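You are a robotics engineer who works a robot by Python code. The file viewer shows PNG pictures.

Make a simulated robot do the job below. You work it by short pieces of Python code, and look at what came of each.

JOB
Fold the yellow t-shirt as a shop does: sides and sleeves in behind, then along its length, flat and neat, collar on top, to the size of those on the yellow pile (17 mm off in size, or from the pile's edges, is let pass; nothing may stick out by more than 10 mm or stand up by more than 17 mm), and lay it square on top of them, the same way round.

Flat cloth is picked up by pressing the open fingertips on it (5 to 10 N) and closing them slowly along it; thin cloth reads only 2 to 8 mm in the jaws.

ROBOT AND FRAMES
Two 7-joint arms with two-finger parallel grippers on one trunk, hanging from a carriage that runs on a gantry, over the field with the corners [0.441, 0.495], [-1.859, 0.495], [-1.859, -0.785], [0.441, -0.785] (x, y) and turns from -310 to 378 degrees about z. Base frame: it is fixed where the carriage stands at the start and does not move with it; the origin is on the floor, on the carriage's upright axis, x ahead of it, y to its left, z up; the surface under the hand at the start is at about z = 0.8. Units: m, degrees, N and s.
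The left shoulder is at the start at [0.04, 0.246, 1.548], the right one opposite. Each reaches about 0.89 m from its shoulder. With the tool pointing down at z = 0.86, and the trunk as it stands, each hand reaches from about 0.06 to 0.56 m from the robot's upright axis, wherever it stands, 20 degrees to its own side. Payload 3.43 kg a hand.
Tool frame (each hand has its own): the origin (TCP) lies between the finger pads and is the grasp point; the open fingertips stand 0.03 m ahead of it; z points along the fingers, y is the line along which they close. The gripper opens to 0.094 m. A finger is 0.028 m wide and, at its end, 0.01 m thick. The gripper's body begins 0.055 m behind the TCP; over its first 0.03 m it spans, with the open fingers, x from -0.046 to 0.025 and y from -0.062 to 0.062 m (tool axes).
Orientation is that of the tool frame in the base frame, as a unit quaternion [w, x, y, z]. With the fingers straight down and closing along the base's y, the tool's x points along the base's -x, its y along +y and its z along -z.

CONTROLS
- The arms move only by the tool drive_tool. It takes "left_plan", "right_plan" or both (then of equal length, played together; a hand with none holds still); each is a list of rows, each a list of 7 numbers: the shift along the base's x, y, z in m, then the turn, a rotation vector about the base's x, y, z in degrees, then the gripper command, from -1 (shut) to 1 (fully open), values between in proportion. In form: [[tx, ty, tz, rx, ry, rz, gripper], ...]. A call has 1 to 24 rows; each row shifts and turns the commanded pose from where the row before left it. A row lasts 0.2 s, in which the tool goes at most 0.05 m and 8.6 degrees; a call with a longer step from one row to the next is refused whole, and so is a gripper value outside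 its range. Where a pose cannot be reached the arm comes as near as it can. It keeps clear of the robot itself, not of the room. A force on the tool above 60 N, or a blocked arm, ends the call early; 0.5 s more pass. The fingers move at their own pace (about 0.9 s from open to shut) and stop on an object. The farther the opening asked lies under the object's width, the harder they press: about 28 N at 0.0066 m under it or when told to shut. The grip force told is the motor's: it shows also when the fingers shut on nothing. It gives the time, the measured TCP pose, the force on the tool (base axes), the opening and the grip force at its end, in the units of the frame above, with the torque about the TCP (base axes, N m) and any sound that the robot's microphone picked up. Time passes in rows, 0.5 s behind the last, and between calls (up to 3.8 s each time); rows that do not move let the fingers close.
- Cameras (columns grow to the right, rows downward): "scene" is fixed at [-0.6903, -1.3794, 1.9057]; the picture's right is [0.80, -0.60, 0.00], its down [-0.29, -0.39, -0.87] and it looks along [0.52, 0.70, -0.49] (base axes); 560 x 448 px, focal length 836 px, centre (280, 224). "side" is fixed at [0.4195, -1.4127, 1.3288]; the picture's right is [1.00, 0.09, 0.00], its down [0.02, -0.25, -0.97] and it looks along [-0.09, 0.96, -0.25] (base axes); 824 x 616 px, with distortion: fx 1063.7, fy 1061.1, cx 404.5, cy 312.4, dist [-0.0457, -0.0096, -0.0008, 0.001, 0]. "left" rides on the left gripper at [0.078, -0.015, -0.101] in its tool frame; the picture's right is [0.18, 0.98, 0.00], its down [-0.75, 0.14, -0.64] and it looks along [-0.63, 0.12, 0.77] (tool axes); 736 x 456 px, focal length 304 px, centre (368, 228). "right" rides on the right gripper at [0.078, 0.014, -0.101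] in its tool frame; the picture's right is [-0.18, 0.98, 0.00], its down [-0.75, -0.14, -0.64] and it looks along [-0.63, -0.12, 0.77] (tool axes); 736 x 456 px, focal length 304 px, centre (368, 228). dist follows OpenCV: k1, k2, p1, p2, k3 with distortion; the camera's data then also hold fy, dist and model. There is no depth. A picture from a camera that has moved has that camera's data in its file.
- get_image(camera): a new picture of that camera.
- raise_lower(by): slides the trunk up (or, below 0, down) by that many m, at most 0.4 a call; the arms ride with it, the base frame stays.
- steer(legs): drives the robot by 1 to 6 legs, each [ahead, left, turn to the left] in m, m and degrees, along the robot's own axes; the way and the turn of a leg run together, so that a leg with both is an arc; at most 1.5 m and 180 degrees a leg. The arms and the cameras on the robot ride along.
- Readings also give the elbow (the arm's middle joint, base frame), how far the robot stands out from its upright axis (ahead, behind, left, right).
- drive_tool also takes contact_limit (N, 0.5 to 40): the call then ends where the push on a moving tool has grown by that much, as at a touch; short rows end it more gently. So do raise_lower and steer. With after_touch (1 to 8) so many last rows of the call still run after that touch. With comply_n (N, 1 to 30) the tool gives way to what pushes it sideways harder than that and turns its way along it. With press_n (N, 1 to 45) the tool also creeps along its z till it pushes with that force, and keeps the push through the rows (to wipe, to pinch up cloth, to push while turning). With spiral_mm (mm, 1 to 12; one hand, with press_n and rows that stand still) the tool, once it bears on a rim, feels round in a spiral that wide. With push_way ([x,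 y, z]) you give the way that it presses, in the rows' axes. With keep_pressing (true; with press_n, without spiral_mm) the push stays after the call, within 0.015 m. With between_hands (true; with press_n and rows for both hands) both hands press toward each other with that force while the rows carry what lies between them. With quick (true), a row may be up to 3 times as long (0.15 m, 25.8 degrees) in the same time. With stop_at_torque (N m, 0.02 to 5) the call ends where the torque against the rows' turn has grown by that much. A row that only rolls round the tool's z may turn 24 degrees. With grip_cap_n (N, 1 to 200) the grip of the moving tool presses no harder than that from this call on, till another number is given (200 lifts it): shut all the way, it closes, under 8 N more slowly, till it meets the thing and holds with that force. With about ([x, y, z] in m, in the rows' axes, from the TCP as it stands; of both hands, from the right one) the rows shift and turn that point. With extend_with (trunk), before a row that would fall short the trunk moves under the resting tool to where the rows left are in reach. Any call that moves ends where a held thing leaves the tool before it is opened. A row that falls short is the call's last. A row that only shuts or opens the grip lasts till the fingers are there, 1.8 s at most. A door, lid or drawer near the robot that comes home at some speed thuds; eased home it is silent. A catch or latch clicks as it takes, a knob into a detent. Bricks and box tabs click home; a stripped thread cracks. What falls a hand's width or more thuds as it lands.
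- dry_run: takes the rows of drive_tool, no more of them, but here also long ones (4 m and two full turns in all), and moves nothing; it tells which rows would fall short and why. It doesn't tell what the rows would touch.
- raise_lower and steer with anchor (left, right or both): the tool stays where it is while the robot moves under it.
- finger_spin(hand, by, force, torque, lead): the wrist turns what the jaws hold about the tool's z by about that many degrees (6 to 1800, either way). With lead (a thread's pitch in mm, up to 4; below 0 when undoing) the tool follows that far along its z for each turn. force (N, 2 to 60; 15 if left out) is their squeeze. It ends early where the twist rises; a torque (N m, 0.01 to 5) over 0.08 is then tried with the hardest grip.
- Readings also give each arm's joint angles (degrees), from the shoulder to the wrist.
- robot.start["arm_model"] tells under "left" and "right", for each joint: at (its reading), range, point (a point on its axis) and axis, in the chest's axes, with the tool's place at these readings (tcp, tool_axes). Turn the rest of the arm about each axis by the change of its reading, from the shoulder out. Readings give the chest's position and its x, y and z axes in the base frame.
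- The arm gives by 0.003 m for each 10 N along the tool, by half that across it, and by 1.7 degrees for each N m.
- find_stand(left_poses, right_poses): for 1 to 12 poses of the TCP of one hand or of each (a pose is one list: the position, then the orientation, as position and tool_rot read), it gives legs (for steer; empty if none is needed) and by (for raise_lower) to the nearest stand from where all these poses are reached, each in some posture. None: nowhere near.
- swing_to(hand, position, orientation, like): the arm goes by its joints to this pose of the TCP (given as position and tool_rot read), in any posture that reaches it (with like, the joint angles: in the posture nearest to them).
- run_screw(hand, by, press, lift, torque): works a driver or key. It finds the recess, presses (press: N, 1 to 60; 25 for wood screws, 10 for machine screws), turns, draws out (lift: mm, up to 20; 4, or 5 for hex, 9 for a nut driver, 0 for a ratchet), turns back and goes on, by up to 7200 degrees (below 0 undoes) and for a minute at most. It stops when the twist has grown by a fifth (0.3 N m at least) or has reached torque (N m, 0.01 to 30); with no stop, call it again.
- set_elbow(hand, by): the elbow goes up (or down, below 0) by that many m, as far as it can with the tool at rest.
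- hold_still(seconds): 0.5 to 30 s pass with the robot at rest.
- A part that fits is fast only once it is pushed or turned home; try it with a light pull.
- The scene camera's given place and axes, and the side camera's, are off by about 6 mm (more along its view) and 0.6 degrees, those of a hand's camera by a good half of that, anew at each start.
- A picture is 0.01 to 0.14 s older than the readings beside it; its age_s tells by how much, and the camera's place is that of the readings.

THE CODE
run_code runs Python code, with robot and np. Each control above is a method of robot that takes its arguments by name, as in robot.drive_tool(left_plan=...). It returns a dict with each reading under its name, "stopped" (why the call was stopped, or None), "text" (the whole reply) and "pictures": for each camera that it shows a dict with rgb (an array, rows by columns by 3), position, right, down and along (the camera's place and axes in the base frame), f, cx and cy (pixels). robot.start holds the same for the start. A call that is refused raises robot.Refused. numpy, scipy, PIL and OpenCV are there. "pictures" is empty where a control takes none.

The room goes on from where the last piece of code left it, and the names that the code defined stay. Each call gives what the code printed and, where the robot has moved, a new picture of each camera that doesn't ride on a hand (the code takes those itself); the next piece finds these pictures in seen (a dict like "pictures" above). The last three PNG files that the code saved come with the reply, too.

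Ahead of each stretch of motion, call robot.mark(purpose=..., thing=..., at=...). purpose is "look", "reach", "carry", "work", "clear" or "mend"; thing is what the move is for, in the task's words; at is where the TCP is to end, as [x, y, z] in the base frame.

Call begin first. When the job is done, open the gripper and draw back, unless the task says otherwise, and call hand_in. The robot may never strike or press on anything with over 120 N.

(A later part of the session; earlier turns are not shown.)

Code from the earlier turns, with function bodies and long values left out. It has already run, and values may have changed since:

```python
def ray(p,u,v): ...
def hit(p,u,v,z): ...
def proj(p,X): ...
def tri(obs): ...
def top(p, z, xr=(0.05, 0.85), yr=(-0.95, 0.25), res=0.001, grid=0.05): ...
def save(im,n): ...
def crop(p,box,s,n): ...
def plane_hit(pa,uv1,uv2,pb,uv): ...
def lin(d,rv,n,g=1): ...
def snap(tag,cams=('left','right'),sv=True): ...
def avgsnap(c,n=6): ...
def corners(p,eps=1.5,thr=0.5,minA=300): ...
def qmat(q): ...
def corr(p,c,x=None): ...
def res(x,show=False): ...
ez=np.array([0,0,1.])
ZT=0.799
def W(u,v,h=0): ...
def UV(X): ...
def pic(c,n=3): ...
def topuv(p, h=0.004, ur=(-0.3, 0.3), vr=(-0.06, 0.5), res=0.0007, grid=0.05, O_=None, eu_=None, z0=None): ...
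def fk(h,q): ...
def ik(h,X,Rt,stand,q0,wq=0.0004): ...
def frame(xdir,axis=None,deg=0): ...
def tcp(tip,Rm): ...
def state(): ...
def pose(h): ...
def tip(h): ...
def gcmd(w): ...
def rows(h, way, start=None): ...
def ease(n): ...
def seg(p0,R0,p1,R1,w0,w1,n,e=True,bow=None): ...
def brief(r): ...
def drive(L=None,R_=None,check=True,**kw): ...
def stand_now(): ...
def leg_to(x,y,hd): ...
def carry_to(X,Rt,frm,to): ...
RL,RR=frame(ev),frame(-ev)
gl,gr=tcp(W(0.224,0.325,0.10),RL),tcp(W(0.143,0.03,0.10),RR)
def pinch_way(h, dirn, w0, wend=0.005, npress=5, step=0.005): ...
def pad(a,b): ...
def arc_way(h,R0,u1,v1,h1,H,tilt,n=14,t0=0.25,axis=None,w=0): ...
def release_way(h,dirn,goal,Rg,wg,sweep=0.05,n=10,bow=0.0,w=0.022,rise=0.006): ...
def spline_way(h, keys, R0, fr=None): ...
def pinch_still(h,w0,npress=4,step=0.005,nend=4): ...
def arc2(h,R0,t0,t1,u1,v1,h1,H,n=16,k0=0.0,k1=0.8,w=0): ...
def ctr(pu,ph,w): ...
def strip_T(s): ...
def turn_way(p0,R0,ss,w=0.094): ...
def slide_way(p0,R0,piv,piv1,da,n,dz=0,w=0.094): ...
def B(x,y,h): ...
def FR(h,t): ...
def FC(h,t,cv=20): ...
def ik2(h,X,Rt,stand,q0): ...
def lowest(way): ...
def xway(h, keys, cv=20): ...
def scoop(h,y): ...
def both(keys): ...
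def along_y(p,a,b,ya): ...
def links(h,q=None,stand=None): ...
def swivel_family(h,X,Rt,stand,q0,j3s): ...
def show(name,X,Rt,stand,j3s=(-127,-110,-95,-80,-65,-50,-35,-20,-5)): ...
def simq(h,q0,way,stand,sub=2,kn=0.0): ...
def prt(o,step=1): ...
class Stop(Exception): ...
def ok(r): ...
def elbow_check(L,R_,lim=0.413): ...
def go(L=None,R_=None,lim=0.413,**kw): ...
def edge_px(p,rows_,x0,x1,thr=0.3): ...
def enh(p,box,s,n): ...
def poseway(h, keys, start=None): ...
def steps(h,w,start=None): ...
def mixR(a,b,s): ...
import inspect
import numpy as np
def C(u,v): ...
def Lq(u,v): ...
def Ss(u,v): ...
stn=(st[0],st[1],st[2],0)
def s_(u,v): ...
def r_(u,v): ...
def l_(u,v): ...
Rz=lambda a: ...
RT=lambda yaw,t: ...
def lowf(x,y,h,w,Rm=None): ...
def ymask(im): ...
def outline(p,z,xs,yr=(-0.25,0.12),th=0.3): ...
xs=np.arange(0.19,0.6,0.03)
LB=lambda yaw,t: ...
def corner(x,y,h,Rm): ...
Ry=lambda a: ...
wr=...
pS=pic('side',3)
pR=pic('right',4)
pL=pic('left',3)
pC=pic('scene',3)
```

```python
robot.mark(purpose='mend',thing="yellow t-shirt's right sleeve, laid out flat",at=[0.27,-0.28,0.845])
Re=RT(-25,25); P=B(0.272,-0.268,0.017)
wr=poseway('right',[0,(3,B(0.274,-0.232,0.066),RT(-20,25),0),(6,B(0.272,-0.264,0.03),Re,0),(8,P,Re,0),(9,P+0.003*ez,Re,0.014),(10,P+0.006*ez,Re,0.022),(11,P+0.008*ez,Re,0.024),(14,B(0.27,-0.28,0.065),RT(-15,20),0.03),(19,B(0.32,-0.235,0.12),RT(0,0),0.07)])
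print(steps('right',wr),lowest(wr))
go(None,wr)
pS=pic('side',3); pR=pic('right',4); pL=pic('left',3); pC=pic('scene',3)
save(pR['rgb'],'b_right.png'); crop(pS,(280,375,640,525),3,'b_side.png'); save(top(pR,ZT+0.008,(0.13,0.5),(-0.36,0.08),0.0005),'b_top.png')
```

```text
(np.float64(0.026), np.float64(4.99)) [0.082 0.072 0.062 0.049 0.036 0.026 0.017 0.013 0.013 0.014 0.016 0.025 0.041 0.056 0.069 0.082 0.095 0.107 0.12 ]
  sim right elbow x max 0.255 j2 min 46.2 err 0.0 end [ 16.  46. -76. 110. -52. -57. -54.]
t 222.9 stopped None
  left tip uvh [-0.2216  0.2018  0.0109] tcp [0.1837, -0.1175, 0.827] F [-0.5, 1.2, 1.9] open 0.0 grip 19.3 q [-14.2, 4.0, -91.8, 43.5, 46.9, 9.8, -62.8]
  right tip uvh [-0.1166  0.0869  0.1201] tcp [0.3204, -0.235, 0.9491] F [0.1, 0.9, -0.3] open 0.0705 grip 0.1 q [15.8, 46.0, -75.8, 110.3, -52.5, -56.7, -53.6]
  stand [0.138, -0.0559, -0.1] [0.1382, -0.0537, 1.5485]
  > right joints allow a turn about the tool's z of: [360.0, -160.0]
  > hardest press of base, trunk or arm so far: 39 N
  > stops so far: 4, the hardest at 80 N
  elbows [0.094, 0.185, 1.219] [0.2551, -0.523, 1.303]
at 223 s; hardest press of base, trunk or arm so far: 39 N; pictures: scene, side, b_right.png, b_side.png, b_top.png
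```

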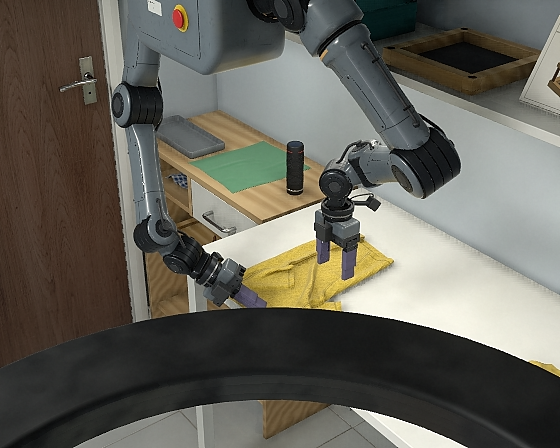

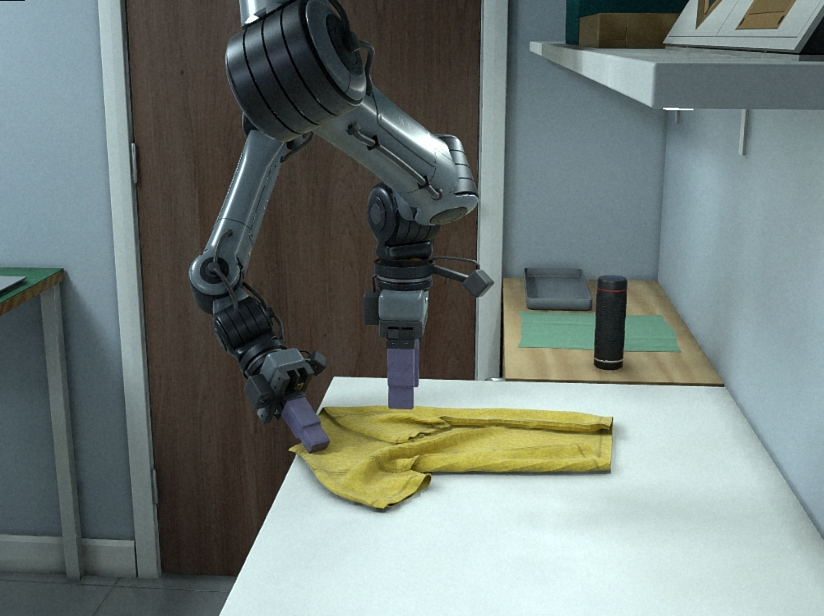

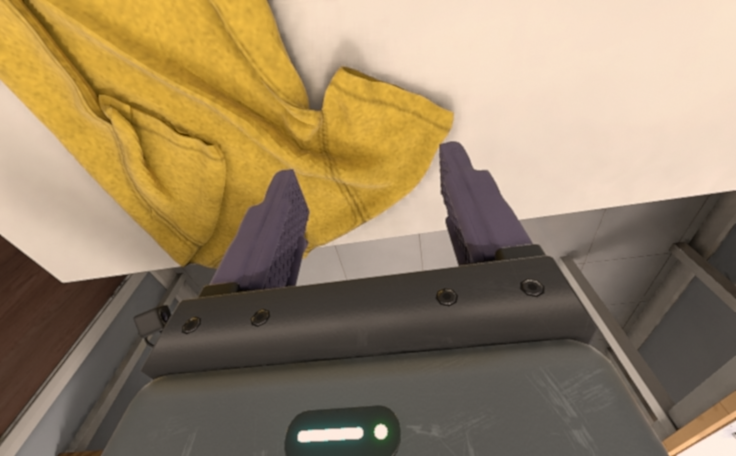

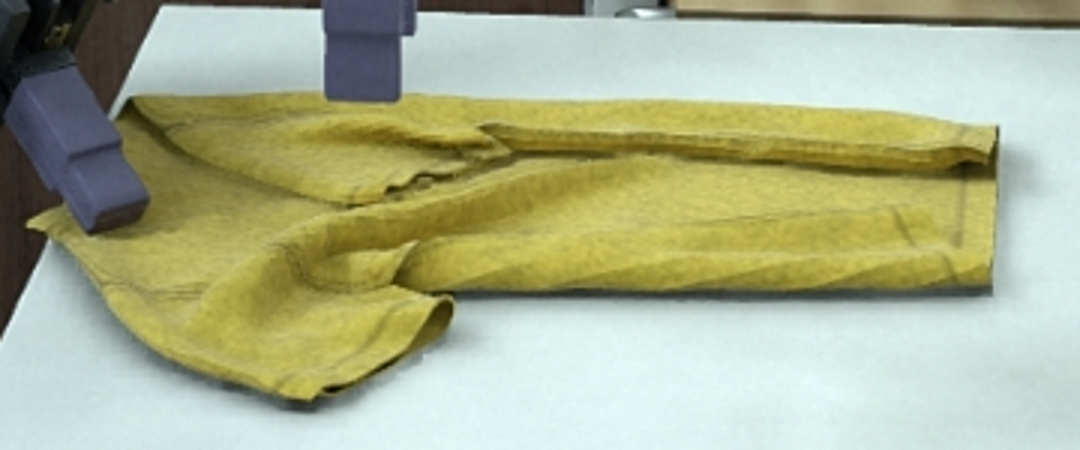

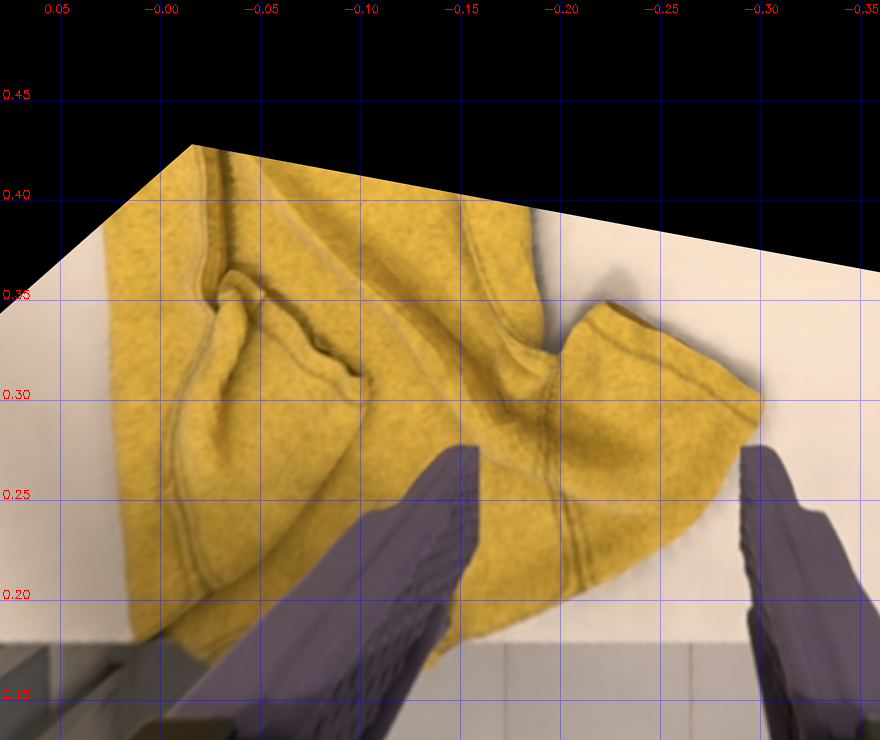

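```python
R1=RT(-72,0); R2=RT(-64,0); P1=B(0.417,-0.1165,0.0018); P2=P1+[0.023,-0.012,0]
robot.mark(purpose='mend',thing="ridge in the yellow t-shirt's back",at=list(map(float,tcp(P2,R2))))
wr=poseway('right',[0.0705,(9,P1+0.035*ez,R1,0.074),(11,P1+0.006*ez,R1,0.074),(13,P1,R1,0.074),(14,P1,R1,0.074),(19,P2,R2,0.074),(20,P2,R2,0.074)])
print(steps('right',wr),lowest(wr)); prt(simq('right',state()['right_joint angles'],wr,stn),5)
go(None,wr)
pS=pic('side',3); pR=pic('right',4); pL=pic('left',3); pC=pic('scene',3)
save(pR['rgb'],'b_right.png'); crop(pS,(280,375,640,525),3,'b_side.png'); save(pL['rgb'],'b_left.png')
```

```text
(np.float64(0.0302), np.float64(8.0)) [0.114 0.108 0.1   0.091 0.081 0.071 0.06  0.049 0.037 0.021 0.008 0.004 0.002 0.002 0.002 0.002 0.002 0.002 0.002 0.002]
    [ 15.  41. -72. 106. -57. -58. -45.] 0.0 [ 0.26  -0.499  1.284]
    [ 13.  22. -61.  85. -53. -62. -22.] 0.0 [ 0.264 -0.402  1.235]
    [ 12.  15. -62.  69. -34. -57. -17.] 0.0 [ 0.263 -0.363  1.225]
    [ 14.  15. -63.  67. -35. -55. -19.] 0.0 [ 0.272 -0.361  1.227]
    [ 16.  15. -64.  65. -37. -53. -23.] 0.0 [ 0.285 -0.362  1.231]
  sim right elbow x max 0.284 j2 min 14.9 err 0.0 end [ 16.  15. -64.  65. -36. -53. -23.]
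t 227.0 stopped None
  left tip uvh [-0.2215  0.2019  0.0109] tcp [0.1838, -0.1174, 0.827] F [-0.7, 0.8, 1.4] open 0.0 grip 19.3 q [-14.2, 4.0, -91.8, 43.5, 46.9, 9.8, -62.8]
  right tip uvh [0.0161 0.1789 0.0037] tcp [0.4398, -0.1267, 0.8327] F [-0.5, 1.9, 9.0] open 0.0732 grip 0.0 q [16.4, 15.3, -64.0, 65.1, -37.2, -52.3, -21.7]
  stand [0.138, -0.0558, -0.1] [0.1382, -0.0536, 1.5485]
  > right joints allow a turn about the tool's z of: [170.0, -220.0]
  > hardest press of base, trunk or arm so far: 39 N
  > stops so far: 4, the hardest at 80 N
  elbows [0.094, 0.185, 1.219] [0.285, -0.362, 1.232]
at 227 s; hardest press of base, trunk or arm so far: 39 N; pictures: scene, side, b_right.png, b_side.png, b_left.png
```

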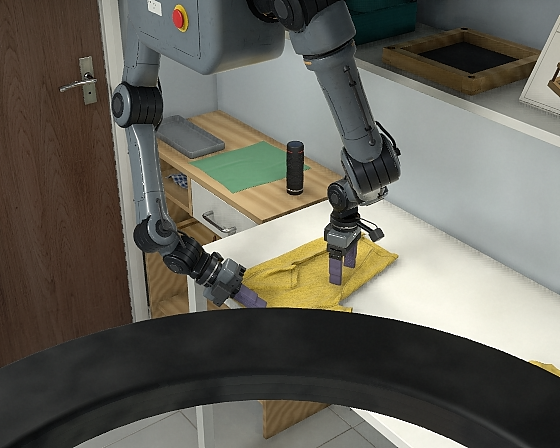

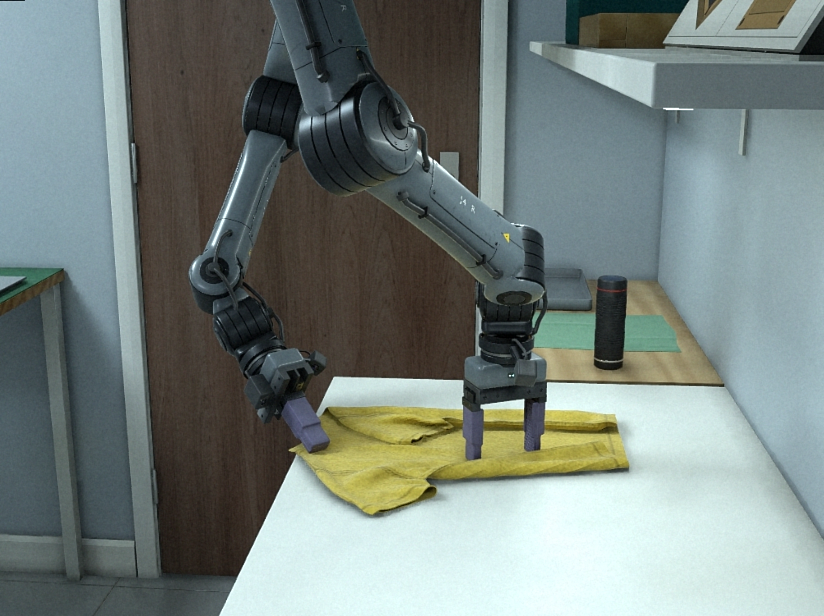

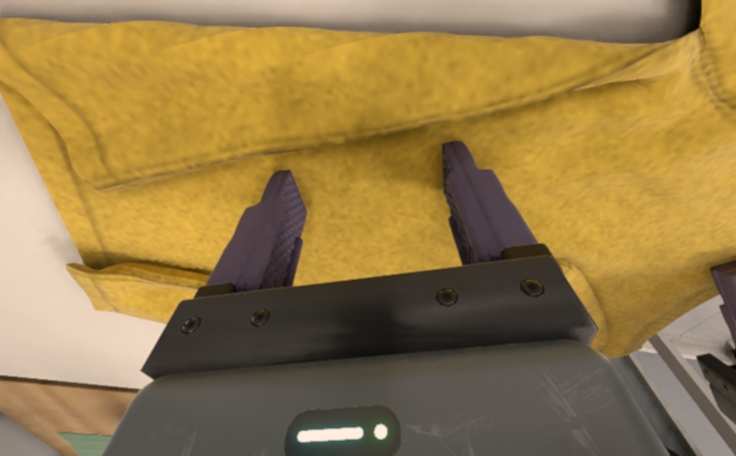

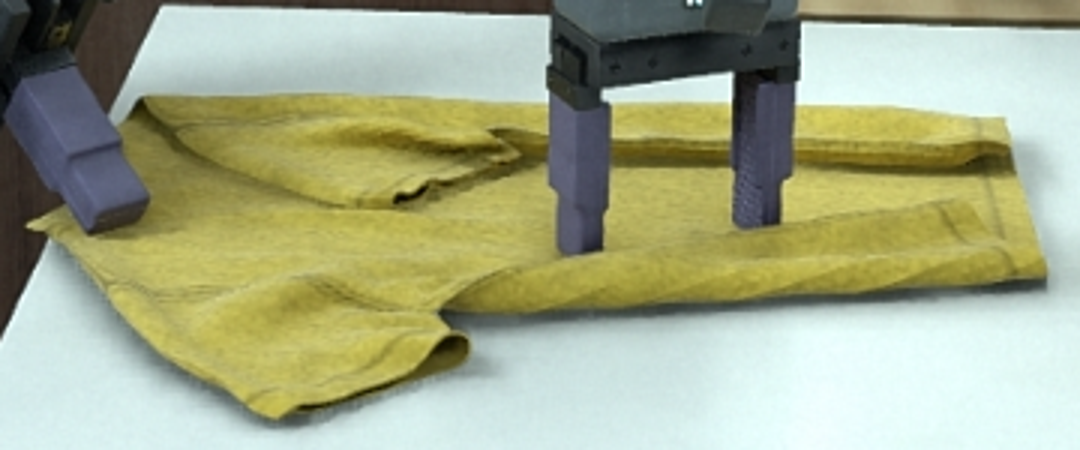

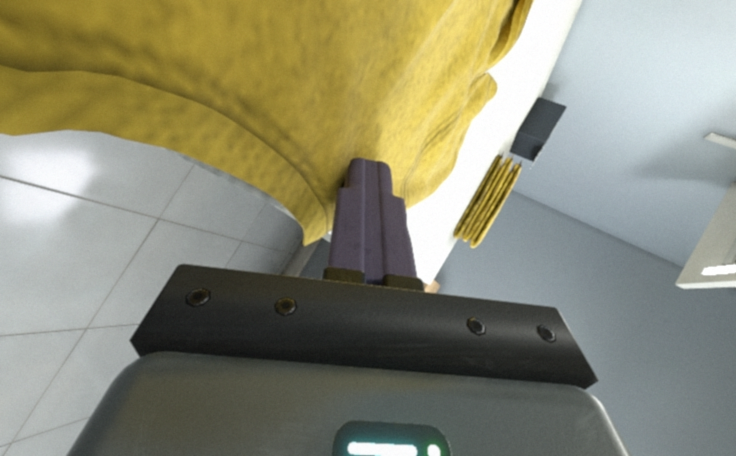

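```python
for u,v in ((372.5,514),(436,494)): print(hit(pS,u,v,ZT+0.004))
Rc=RT(35,0)
robot.mark(purpose='reach',thing="yellow t-shirt's right cuff",at=[0.32,-0.278,0.90])
wr=poseway('right',[0.074,(2,P2+0.03*ez,RT(-62,0),0.074),(9,B(0.385,-0.2,0.11),RT(-13,0),0.065),(16,B(0.32,-0.275,0.075),Rc,0.055)])
print(steps('right',wr),lowest(wr)); prt(simq('right',state()['right_joint angles'],wr,stn),5)
go(None,wr)
pS=pic('side',3); pR=pic('right',4); pL=pic('left',3); pC=pic('scene',3)
save(pR['rgb'],'b_right.png'); save(top(pR,ZT+0.006,(0.13,0.55),(-0.38,0.08),0.0005),'b_top.png'); save(top(pC,ZT+0.008,(0.13,0.65),(-0.3,0.08),0.0006),'b_top2.png')
for a,b,c in zip(outline(pS,ZT+0.003,xs,(-0.35,0.12)),outline(pS,ZT+0.012,xs),outline(pC,ZT+0.01,xs)): print(*[float(v) if v is not None else None for v in (a[0],a[1],b[2],c[2])])
```

```text
[ 0.292  -0.3094  0.803 ]
[ 0.3608 -0.2497  0.803 ]
(np.float64(0.0206), np.float64(7.0)) [0.018 0.032 0.045 0.06  0.075 0.089 0.1   0.107 0.11  0.11  0.108 0.106 0.102 0.095 0.087 0.075]
    [ 16.  17. -63.  69. -40. -55. -20.] 0.0 [ 0.284 -0.37   1.232]
    [ 17.  27. -64.  89. -59. -58. -27.] 0.0 [ 0.285 -0.431  1.253]
    [ 20.  41. -74. 103. -57. -54. -54.] 0.0 [ 0.28  -0.499  1.291]
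    [ 23.  49. -90. 103. -36. -48. -97.] 0.0 [ 0.274 -0.537  1.323]
    [ 23.  49. -90. 103. -36. -48. -97.] 0.0 [ 0.274 -0.537  1.323]
  sim right elbow x max 0.286 j2 min 16.5 err 0.0 end [ 23.  49. -91. 103. -35. -48. -97.]
t 230.9 stopped None
  left tip uvh [-0.2215  0.2019  0.0109] tcp [0.1838, -0.1174, 0.827] F [-0.2, 0.4, 1.6] open 0.0 grip 19.1 q [-14.2, 4.0, -91.8, 43.5, 46.9, 9.8, -62.8]
  right tip uvh [-0.1217  0.0455  0.0724] tcp [0.3204, -0.277, 0.9014] F [-0.7, 2.5, 0.9] open 0.0555 grip 0.1 q [24.1, 49.6, -92.4, 103.0, -33.1, -47.3, -97.8]
  stand [0.138, -0.0559, -0.1] [0.1382, -0.0537, 1.5485]
  > right joints allow a turn about the tool's z of: [350.0, -110.0]
  > hardest press of base, trunk or arm so far: 39 N
  > stops so far: 4, the hardest at 80 N
  elbows [0.094, 0.185, 1.219] [0.276, -0.538, 1.326]
0.19 -0.157 0.015 None
0.22 -0.219 0.02 -0.0155
0.25 -0.2655 0.025 0.016
0.28 -0.3005 -0.109 0.025
0.31 -0.296 -0.121 0.026
0.34 -0.2695 0.0235 0.0255
0.37 -0.204 0.0225 0.026
0.4 -0.195 0.023 0.027
0.43 -0.191 0.0265 0.03
0.46 -0.185 0.029 0.0315
0.49 -0.175 0.0295 0.0325
0.52 -0.172 0.029 0.0315
0.55 -0.162 0.0285 -0.1115
0.58 -0.1545 0.016 0.0645
at 231 s; hardest press of base, trunk or arm so far: 39 N; pictures: scene, side, b_right.png, b_top.png, b_top2.png
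```

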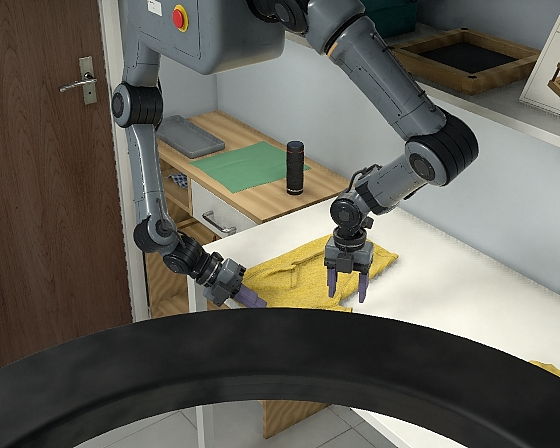

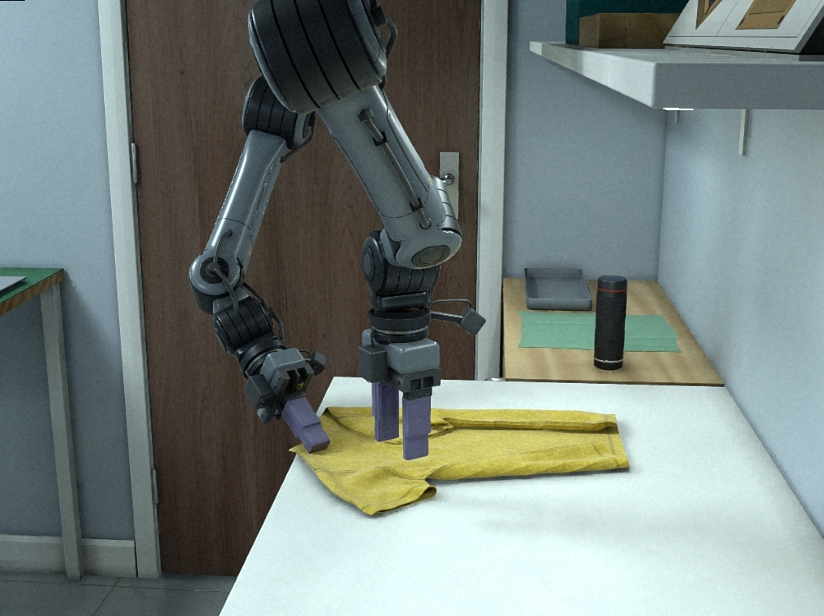

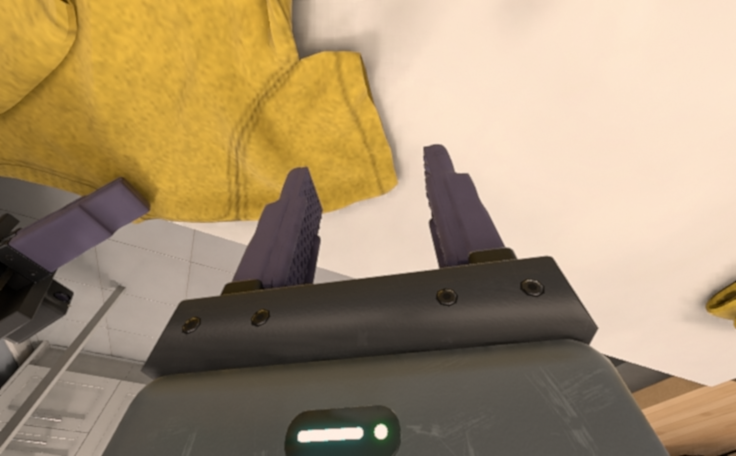

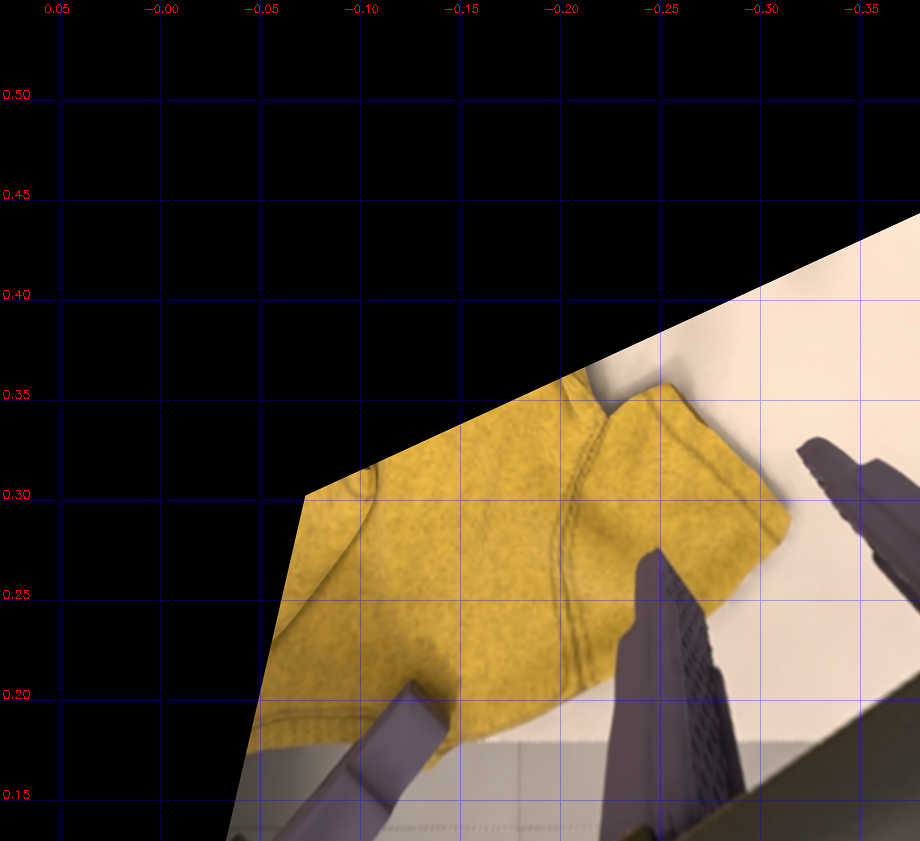

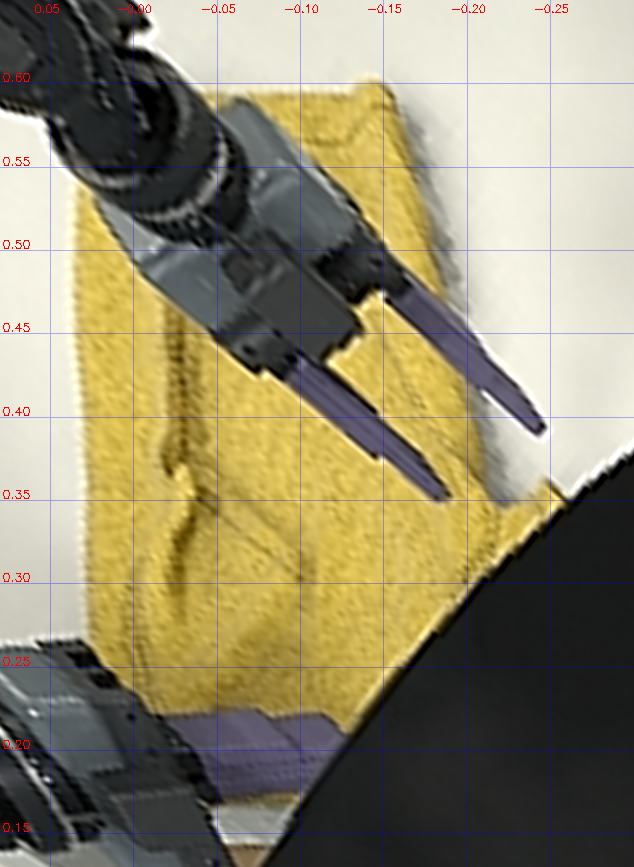

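```python
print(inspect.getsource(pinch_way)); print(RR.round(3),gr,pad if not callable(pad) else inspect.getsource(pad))
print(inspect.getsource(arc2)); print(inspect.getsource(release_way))
pS=pic('side',8); enh(pS,(350,465,450,525),10,'b_side.png'); crop(pR,(270,20,440,230),5,'b_right.png')
print(tri([(pS,372.5,514),(pR,397,186)]),tri([(pS,436,491),(pR,360,54)]))
```

```text
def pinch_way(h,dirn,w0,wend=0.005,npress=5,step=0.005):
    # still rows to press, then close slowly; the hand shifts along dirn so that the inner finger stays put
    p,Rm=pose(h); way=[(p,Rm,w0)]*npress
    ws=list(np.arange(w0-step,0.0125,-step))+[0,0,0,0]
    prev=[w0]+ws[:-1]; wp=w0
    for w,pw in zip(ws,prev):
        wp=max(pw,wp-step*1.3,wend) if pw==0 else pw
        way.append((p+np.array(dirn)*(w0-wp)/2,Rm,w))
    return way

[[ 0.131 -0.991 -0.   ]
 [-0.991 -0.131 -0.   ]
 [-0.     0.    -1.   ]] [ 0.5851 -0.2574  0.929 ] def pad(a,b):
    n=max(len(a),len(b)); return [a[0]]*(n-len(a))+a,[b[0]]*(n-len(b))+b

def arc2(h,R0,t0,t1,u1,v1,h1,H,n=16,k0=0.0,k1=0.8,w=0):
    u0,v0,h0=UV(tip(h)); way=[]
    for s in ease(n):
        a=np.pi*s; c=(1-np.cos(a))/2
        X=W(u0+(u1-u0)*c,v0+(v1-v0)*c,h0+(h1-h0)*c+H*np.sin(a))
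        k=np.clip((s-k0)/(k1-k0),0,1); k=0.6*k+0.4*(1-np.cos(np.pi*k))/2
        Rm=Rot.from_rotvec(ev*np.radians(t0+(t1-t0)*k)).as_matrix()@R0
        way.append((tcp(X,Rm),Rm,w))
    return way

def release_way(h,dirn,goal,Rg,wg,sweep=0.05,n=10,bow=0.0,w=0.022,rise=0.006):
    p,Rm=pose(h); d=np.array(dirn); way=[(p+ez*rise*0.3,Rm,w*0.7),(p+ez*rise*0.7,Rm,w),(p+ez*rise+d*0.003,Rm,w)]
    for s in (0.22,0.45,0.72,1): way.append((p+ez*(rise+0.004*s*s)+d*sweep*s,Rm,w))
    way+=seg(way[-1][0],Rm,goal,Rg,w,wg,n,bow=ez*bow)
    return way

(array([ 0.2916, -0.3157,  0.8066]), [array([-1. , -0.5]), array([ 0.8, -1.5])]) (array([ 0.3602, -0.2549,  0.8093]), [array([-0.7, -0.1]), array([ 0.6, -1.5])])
at 231 s; hardest press of base, trunk or arm so far: 39 N; pictures: b_side.png, b_right.png
```

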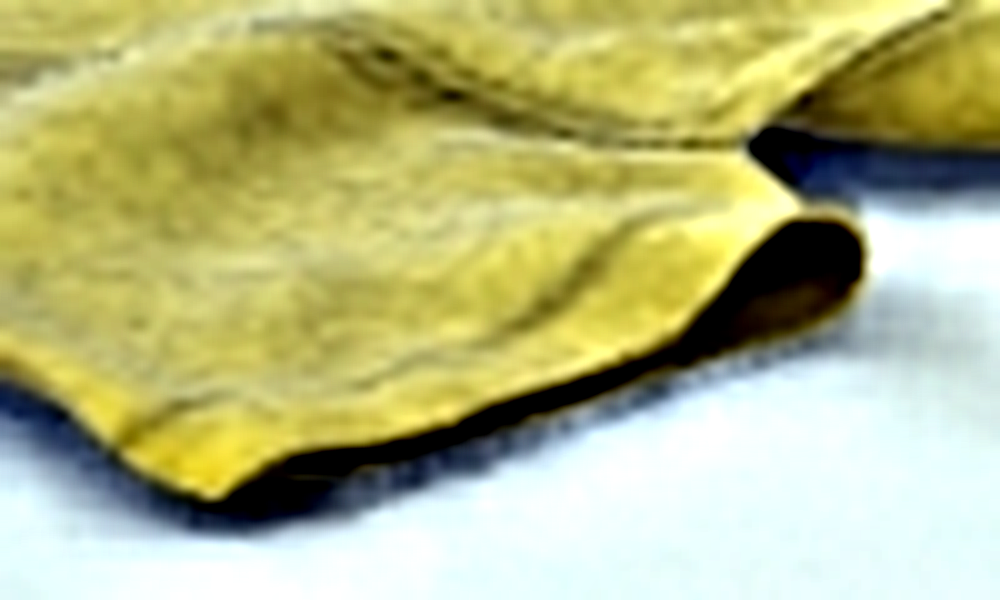

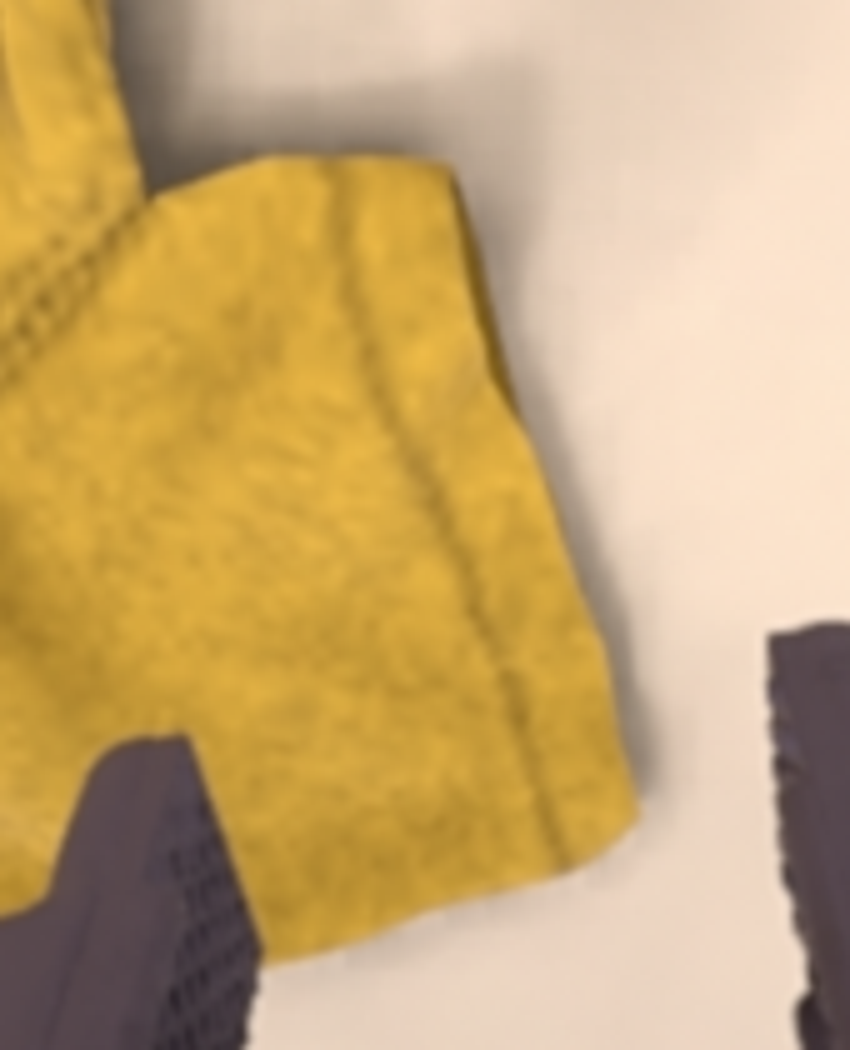

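```python
Rc=RT(40,5); nC=np.array([-0.668,0.744,0]); M=B(0.3235,-0.287,0); w0=0.046
Pc=M+0.0135*nC+0.0048*ez
robot.mark(purpose='reach',thing="yellow t-shirt's right cuff",at=list(map(float,tcp(Pc,Rc))))
wr=poseway('right',[0.0555,(3,Pc+0.022*ez,Rc,w0),(5,Pc+0.003*ez,Rc,w0),(6,Pc,Rc,w0)]); print(lowest(wr))
go(None,wr)
way=pinch_still('right',w0); n=len(way)
way=[(X+nC*0.009*np.clip((i-4)/7,0,1),R_,w) for i,(X,R_,w) in enumerate(way)]
ok(robot.drive_tool(right_plan=rows('right',way),press_n=8))
pS=pic('side',3); pR=pic('right',4)
crop(pR,(200,0,560,290),3,'b_right.png'); crop(pS,(280,400,480,525),5,'b_side.png')
```

```text
[0.054 0.038 0.024 0.013 0.005 0.002]
  sim right elbow x max 0.281 j2 min 43.1 err 0.0 end [  23.   43.  -95.   87.  -28.  -35. -108.]
t 232.3 stopped None
  left tip uvh [-0.2215  0.2018  0.0109] tcp [0.1838, -0.1175, 0.827] F [0.1, 0.6, 1.4] open 0.0 grip 19.1 q [-14.2, 4.0, -91.8, 43.5, 46.9, 9.7, -62.8]
  right tip uvh [-0.1286  0.0458  0.0045] tcp [0.3155, -0.2792, 0.8334] F [1.1, 0.1, 1.2] open 0.0465 grip 0.0 q [23.2, 43.0, -95.2, 86.8, -28.0, -35.0, -107.7]
  stand [0.138, -0.0559, -0.1] [0.1382, -0.0536, 1.5485]
  > right joints allow a turn about the tool's z of: [330.0, -100.0]
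  > hardest press of base, trunk or arm so far: 39 N
  > stops so far: 4, the hardest at 80 N
  elbows [0.094, 0.185, 1.219] [0.281, -0.508, 1.3]
t 235.7 stopped None
  left tip uvh [-0.2213  0.2014  0.0109] tcp [0.1841, -0.1179, 0.827] F [-0.2, 0.8, 1.6] open 0.0 grip 19.6 q [-14.2, 4.0, -91.8, 43.5, 46.9, 9.8, -62.8]
  right tip uvh [-0.1332  0.0543  0.003 ] tcp [0.3098, -0.2714, 0.8319] F [1.7, -0.5, 7.7] open 0.0066 grip 5.5 q [22.6, 42.2, -95.4, 86.8, -27.3, -35.8, -107.5]
  stand [0.138, -0.0559, -0.1] [0.1384, -0.0538, 1.5485]
  > right joints allow a turn about the tool's z of: [320.0, -100.0]
  > hardest press of base, trunk or arm so far: 39 N
  > stops so far: 4, the hardest at 80 N
  elbows [0.094, 0.185, 1.219] [0.28, -0.505, 1.296]
at 236 s; hardest press of base, trunk or arm so far: 39 N; pictures: scene, side, b_right.png, b_side.png
```

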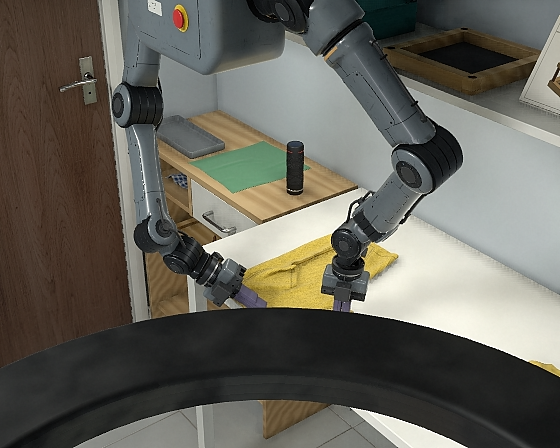

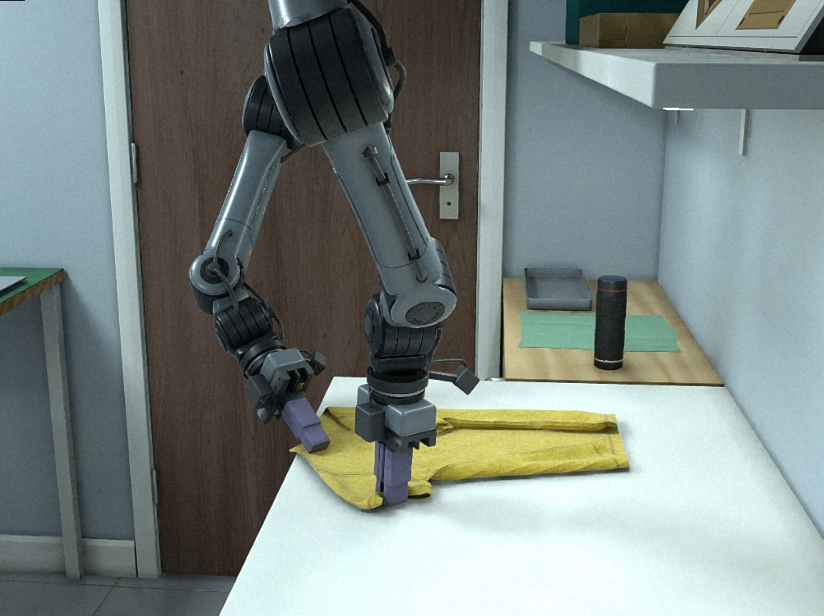

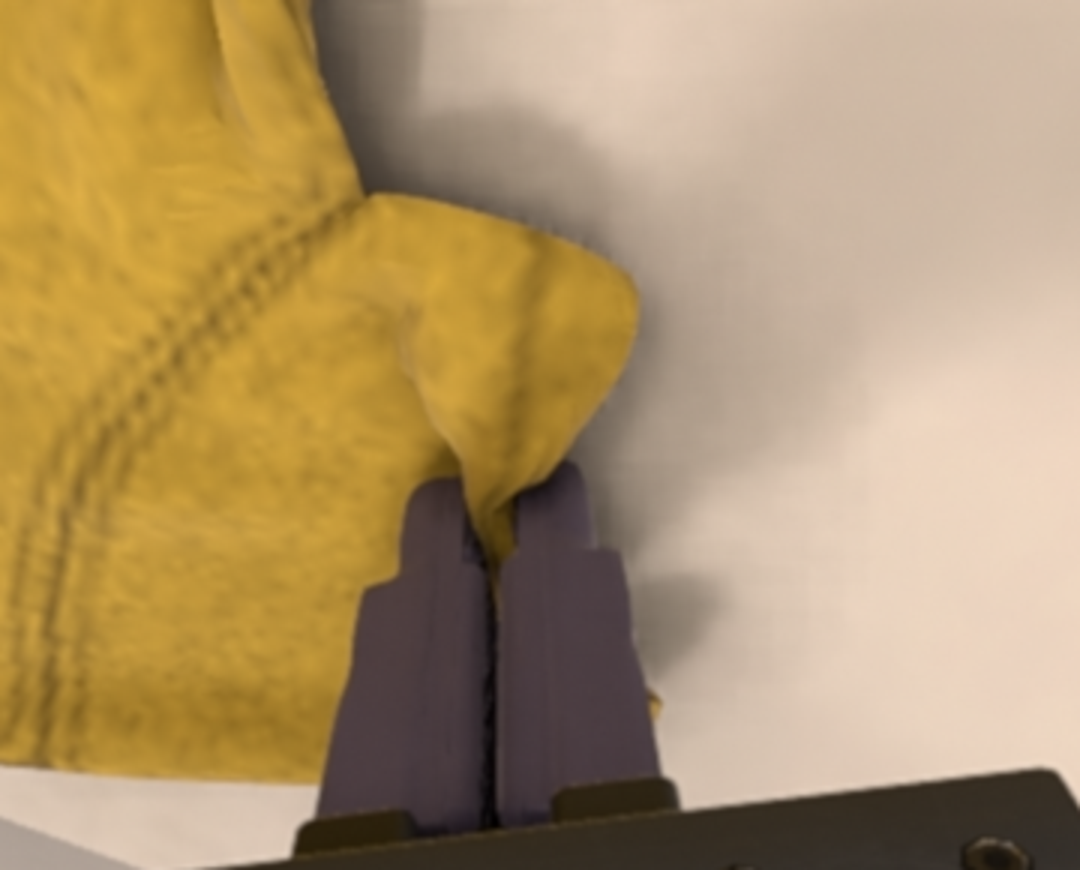

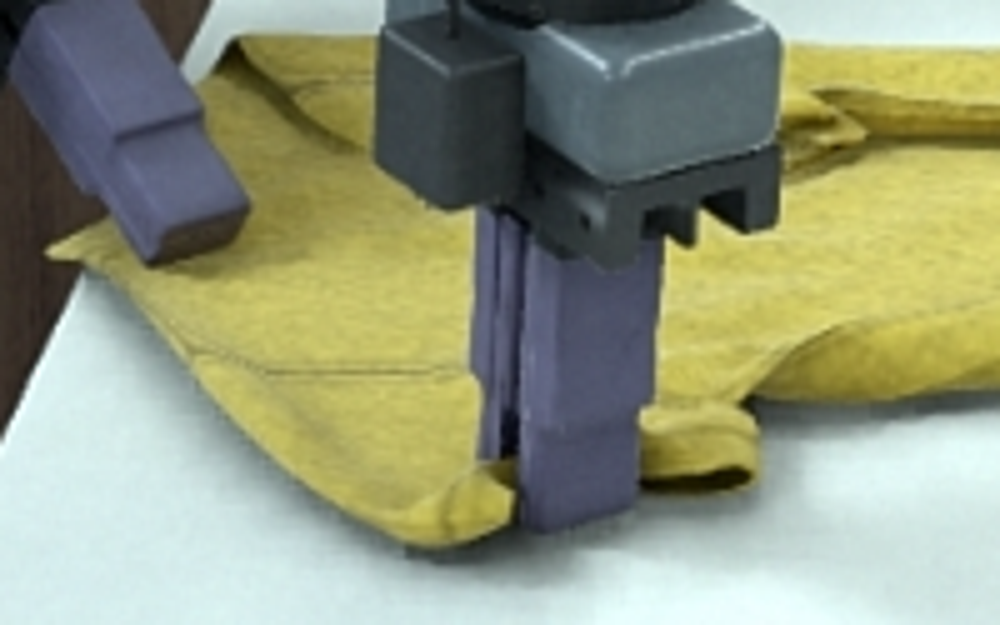

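```python
robot.mark(purpose='work',thing="yellow t-shirt's right side and sleeve, folded in",at=[0.299,-0.052,0.868])
yc0=-0.153
ks=[0,(1,tip('right')+0.004*ez,Rc,0)]
for i,a,rad,yaw,t,x in ((4,24,0.111,36,9,0.308),(7,54,0.108,22,10,0.306),(10,86,0.106,4,6,0.304),(13,118,0.106,-14,0,0.302),(16,144,0.107,-27,-4,0.30),(18,160,0.108,-33,-6,0.299)):
    ks.append((i,B(x,yc0-rad*np.cos(np.radians(a)),0.004+rad*np.sin(np.radians(a))),RT(yaw,t),0))
wr=poseway('right',ks); print(steps('right',wr)); prt(simq('right',state()['right_joint angles'],wr,stn),4)
go(None,wr)
pS=pic('side',3); pR=pic('right',4); pL=pic('left',3); pC=pic('scene',3)
save(pR['rgb'],'b_right.png'); crop(pS,(280,375,640,505),3,'b_side.png'); crop(pC,(215,220,410,315),6,'b_scene.png')
for a,b,c in zip(outline(pS,ZT+0.003,xs),outline(pC,ZT+0.005,xs),outline(pR,ZT+0.006,xs)): print(*[float(v) if v is not None else None for v in (a[0],a[1],b[1],c[1],c[2])])
```

```text
(np.float64(0.0215), np.float64(6.32))
    [  23.   43.  -95.   88.  -28.  -36. -107.] 0.0 [ 0.279 -0.508  1.299]
    [ 23.  48. -90. 100. -35. -37. -94.] 0.0 [ 0.276 -0.53   1.317]
    [ 19.  43. -84. 108. -42. -51. -66.] 0.0 [ 0.269 -0.507  1.294]
    [  9.  25. -72.  98. -53. -69. -42.] 0.0 [ 0.239 -0.414  1.233]
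    [  8.  13. -71.  82. -45. -72. -37.] 0.0 [ 0.234 -0.346  1.216]
    [  8.  11. -72.  77. -42. -71. -36.] 0.0 [ 0.236 -0.333  1.214]
  sim right elbow x max 0.28 j2 min 10.5 err 0.0 end [  8.  11. -72.  77. -42. -71. -37.]
t 240.5 stopped None
  left tip uvh [-0.2215  0.202   0.0109] tcp [0.1838, -0.1173, 0.827] F [-0.4, 1.7, 3.5] open 0.0 grip 19.4 q [-14.2, 4.0, -91.8, 43.5, 47.0, 9.8, -62.8]
  right tip uvh [-0.1139  0.2711  0.0392] tcp [0.3005, -0.0495, 0.868] F [-0.9, 1.6, 0.2] open 0.0036 grip 27.8 q [9.3, 10.6, -73.2, 76.5, -42.6, -69.7, -34.8]
  stand [0.138, -0.0559, -0.1] [0.1382, -0.0537, 1.5485]
  > right joints allow a turn about the tool's z of: [220.0, -210.0]
  > hardest press of base, trunk or arm so far: 39 N
  > stops so far: 4, the hardest at 80 N
  elbows [0.094, 0.185, 1.219] [0.241, -0.333, 1.216]
0.19 -0.142 None -0.154 -0.0065
0.22 -0.1485 -0.1385 -0.1545 0.029
0.25 -0.147 -0.155 -0.1555 0.115
0.28 -0.149 -0.1515 -0.156 0.021
0.31 -0.151 -0.153 -0.143 0.022
0.34 -0.1475 -0.152 -0.1115 0.0225
0.37 -0.1475 -0.153 -0.08 0.024
0.4 -0.148 -0.1535 -0.048 0.026
0.43 -0.152 -0.158 -0.0165 0.0285
0.46 -0.1545 -0.1595 None None
0.49 -0.154 -0.16 None None
0.52 -0.1525 -0.1585 None None
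0.55 -0.156 -0.159 None None
0.58 -0.1515 -0.156 None None
at 241 s; hardest press of base, trunk or arm so far: 39 N; pictures: scene, side, b_right.png, b_side.png, b_scene.png
```

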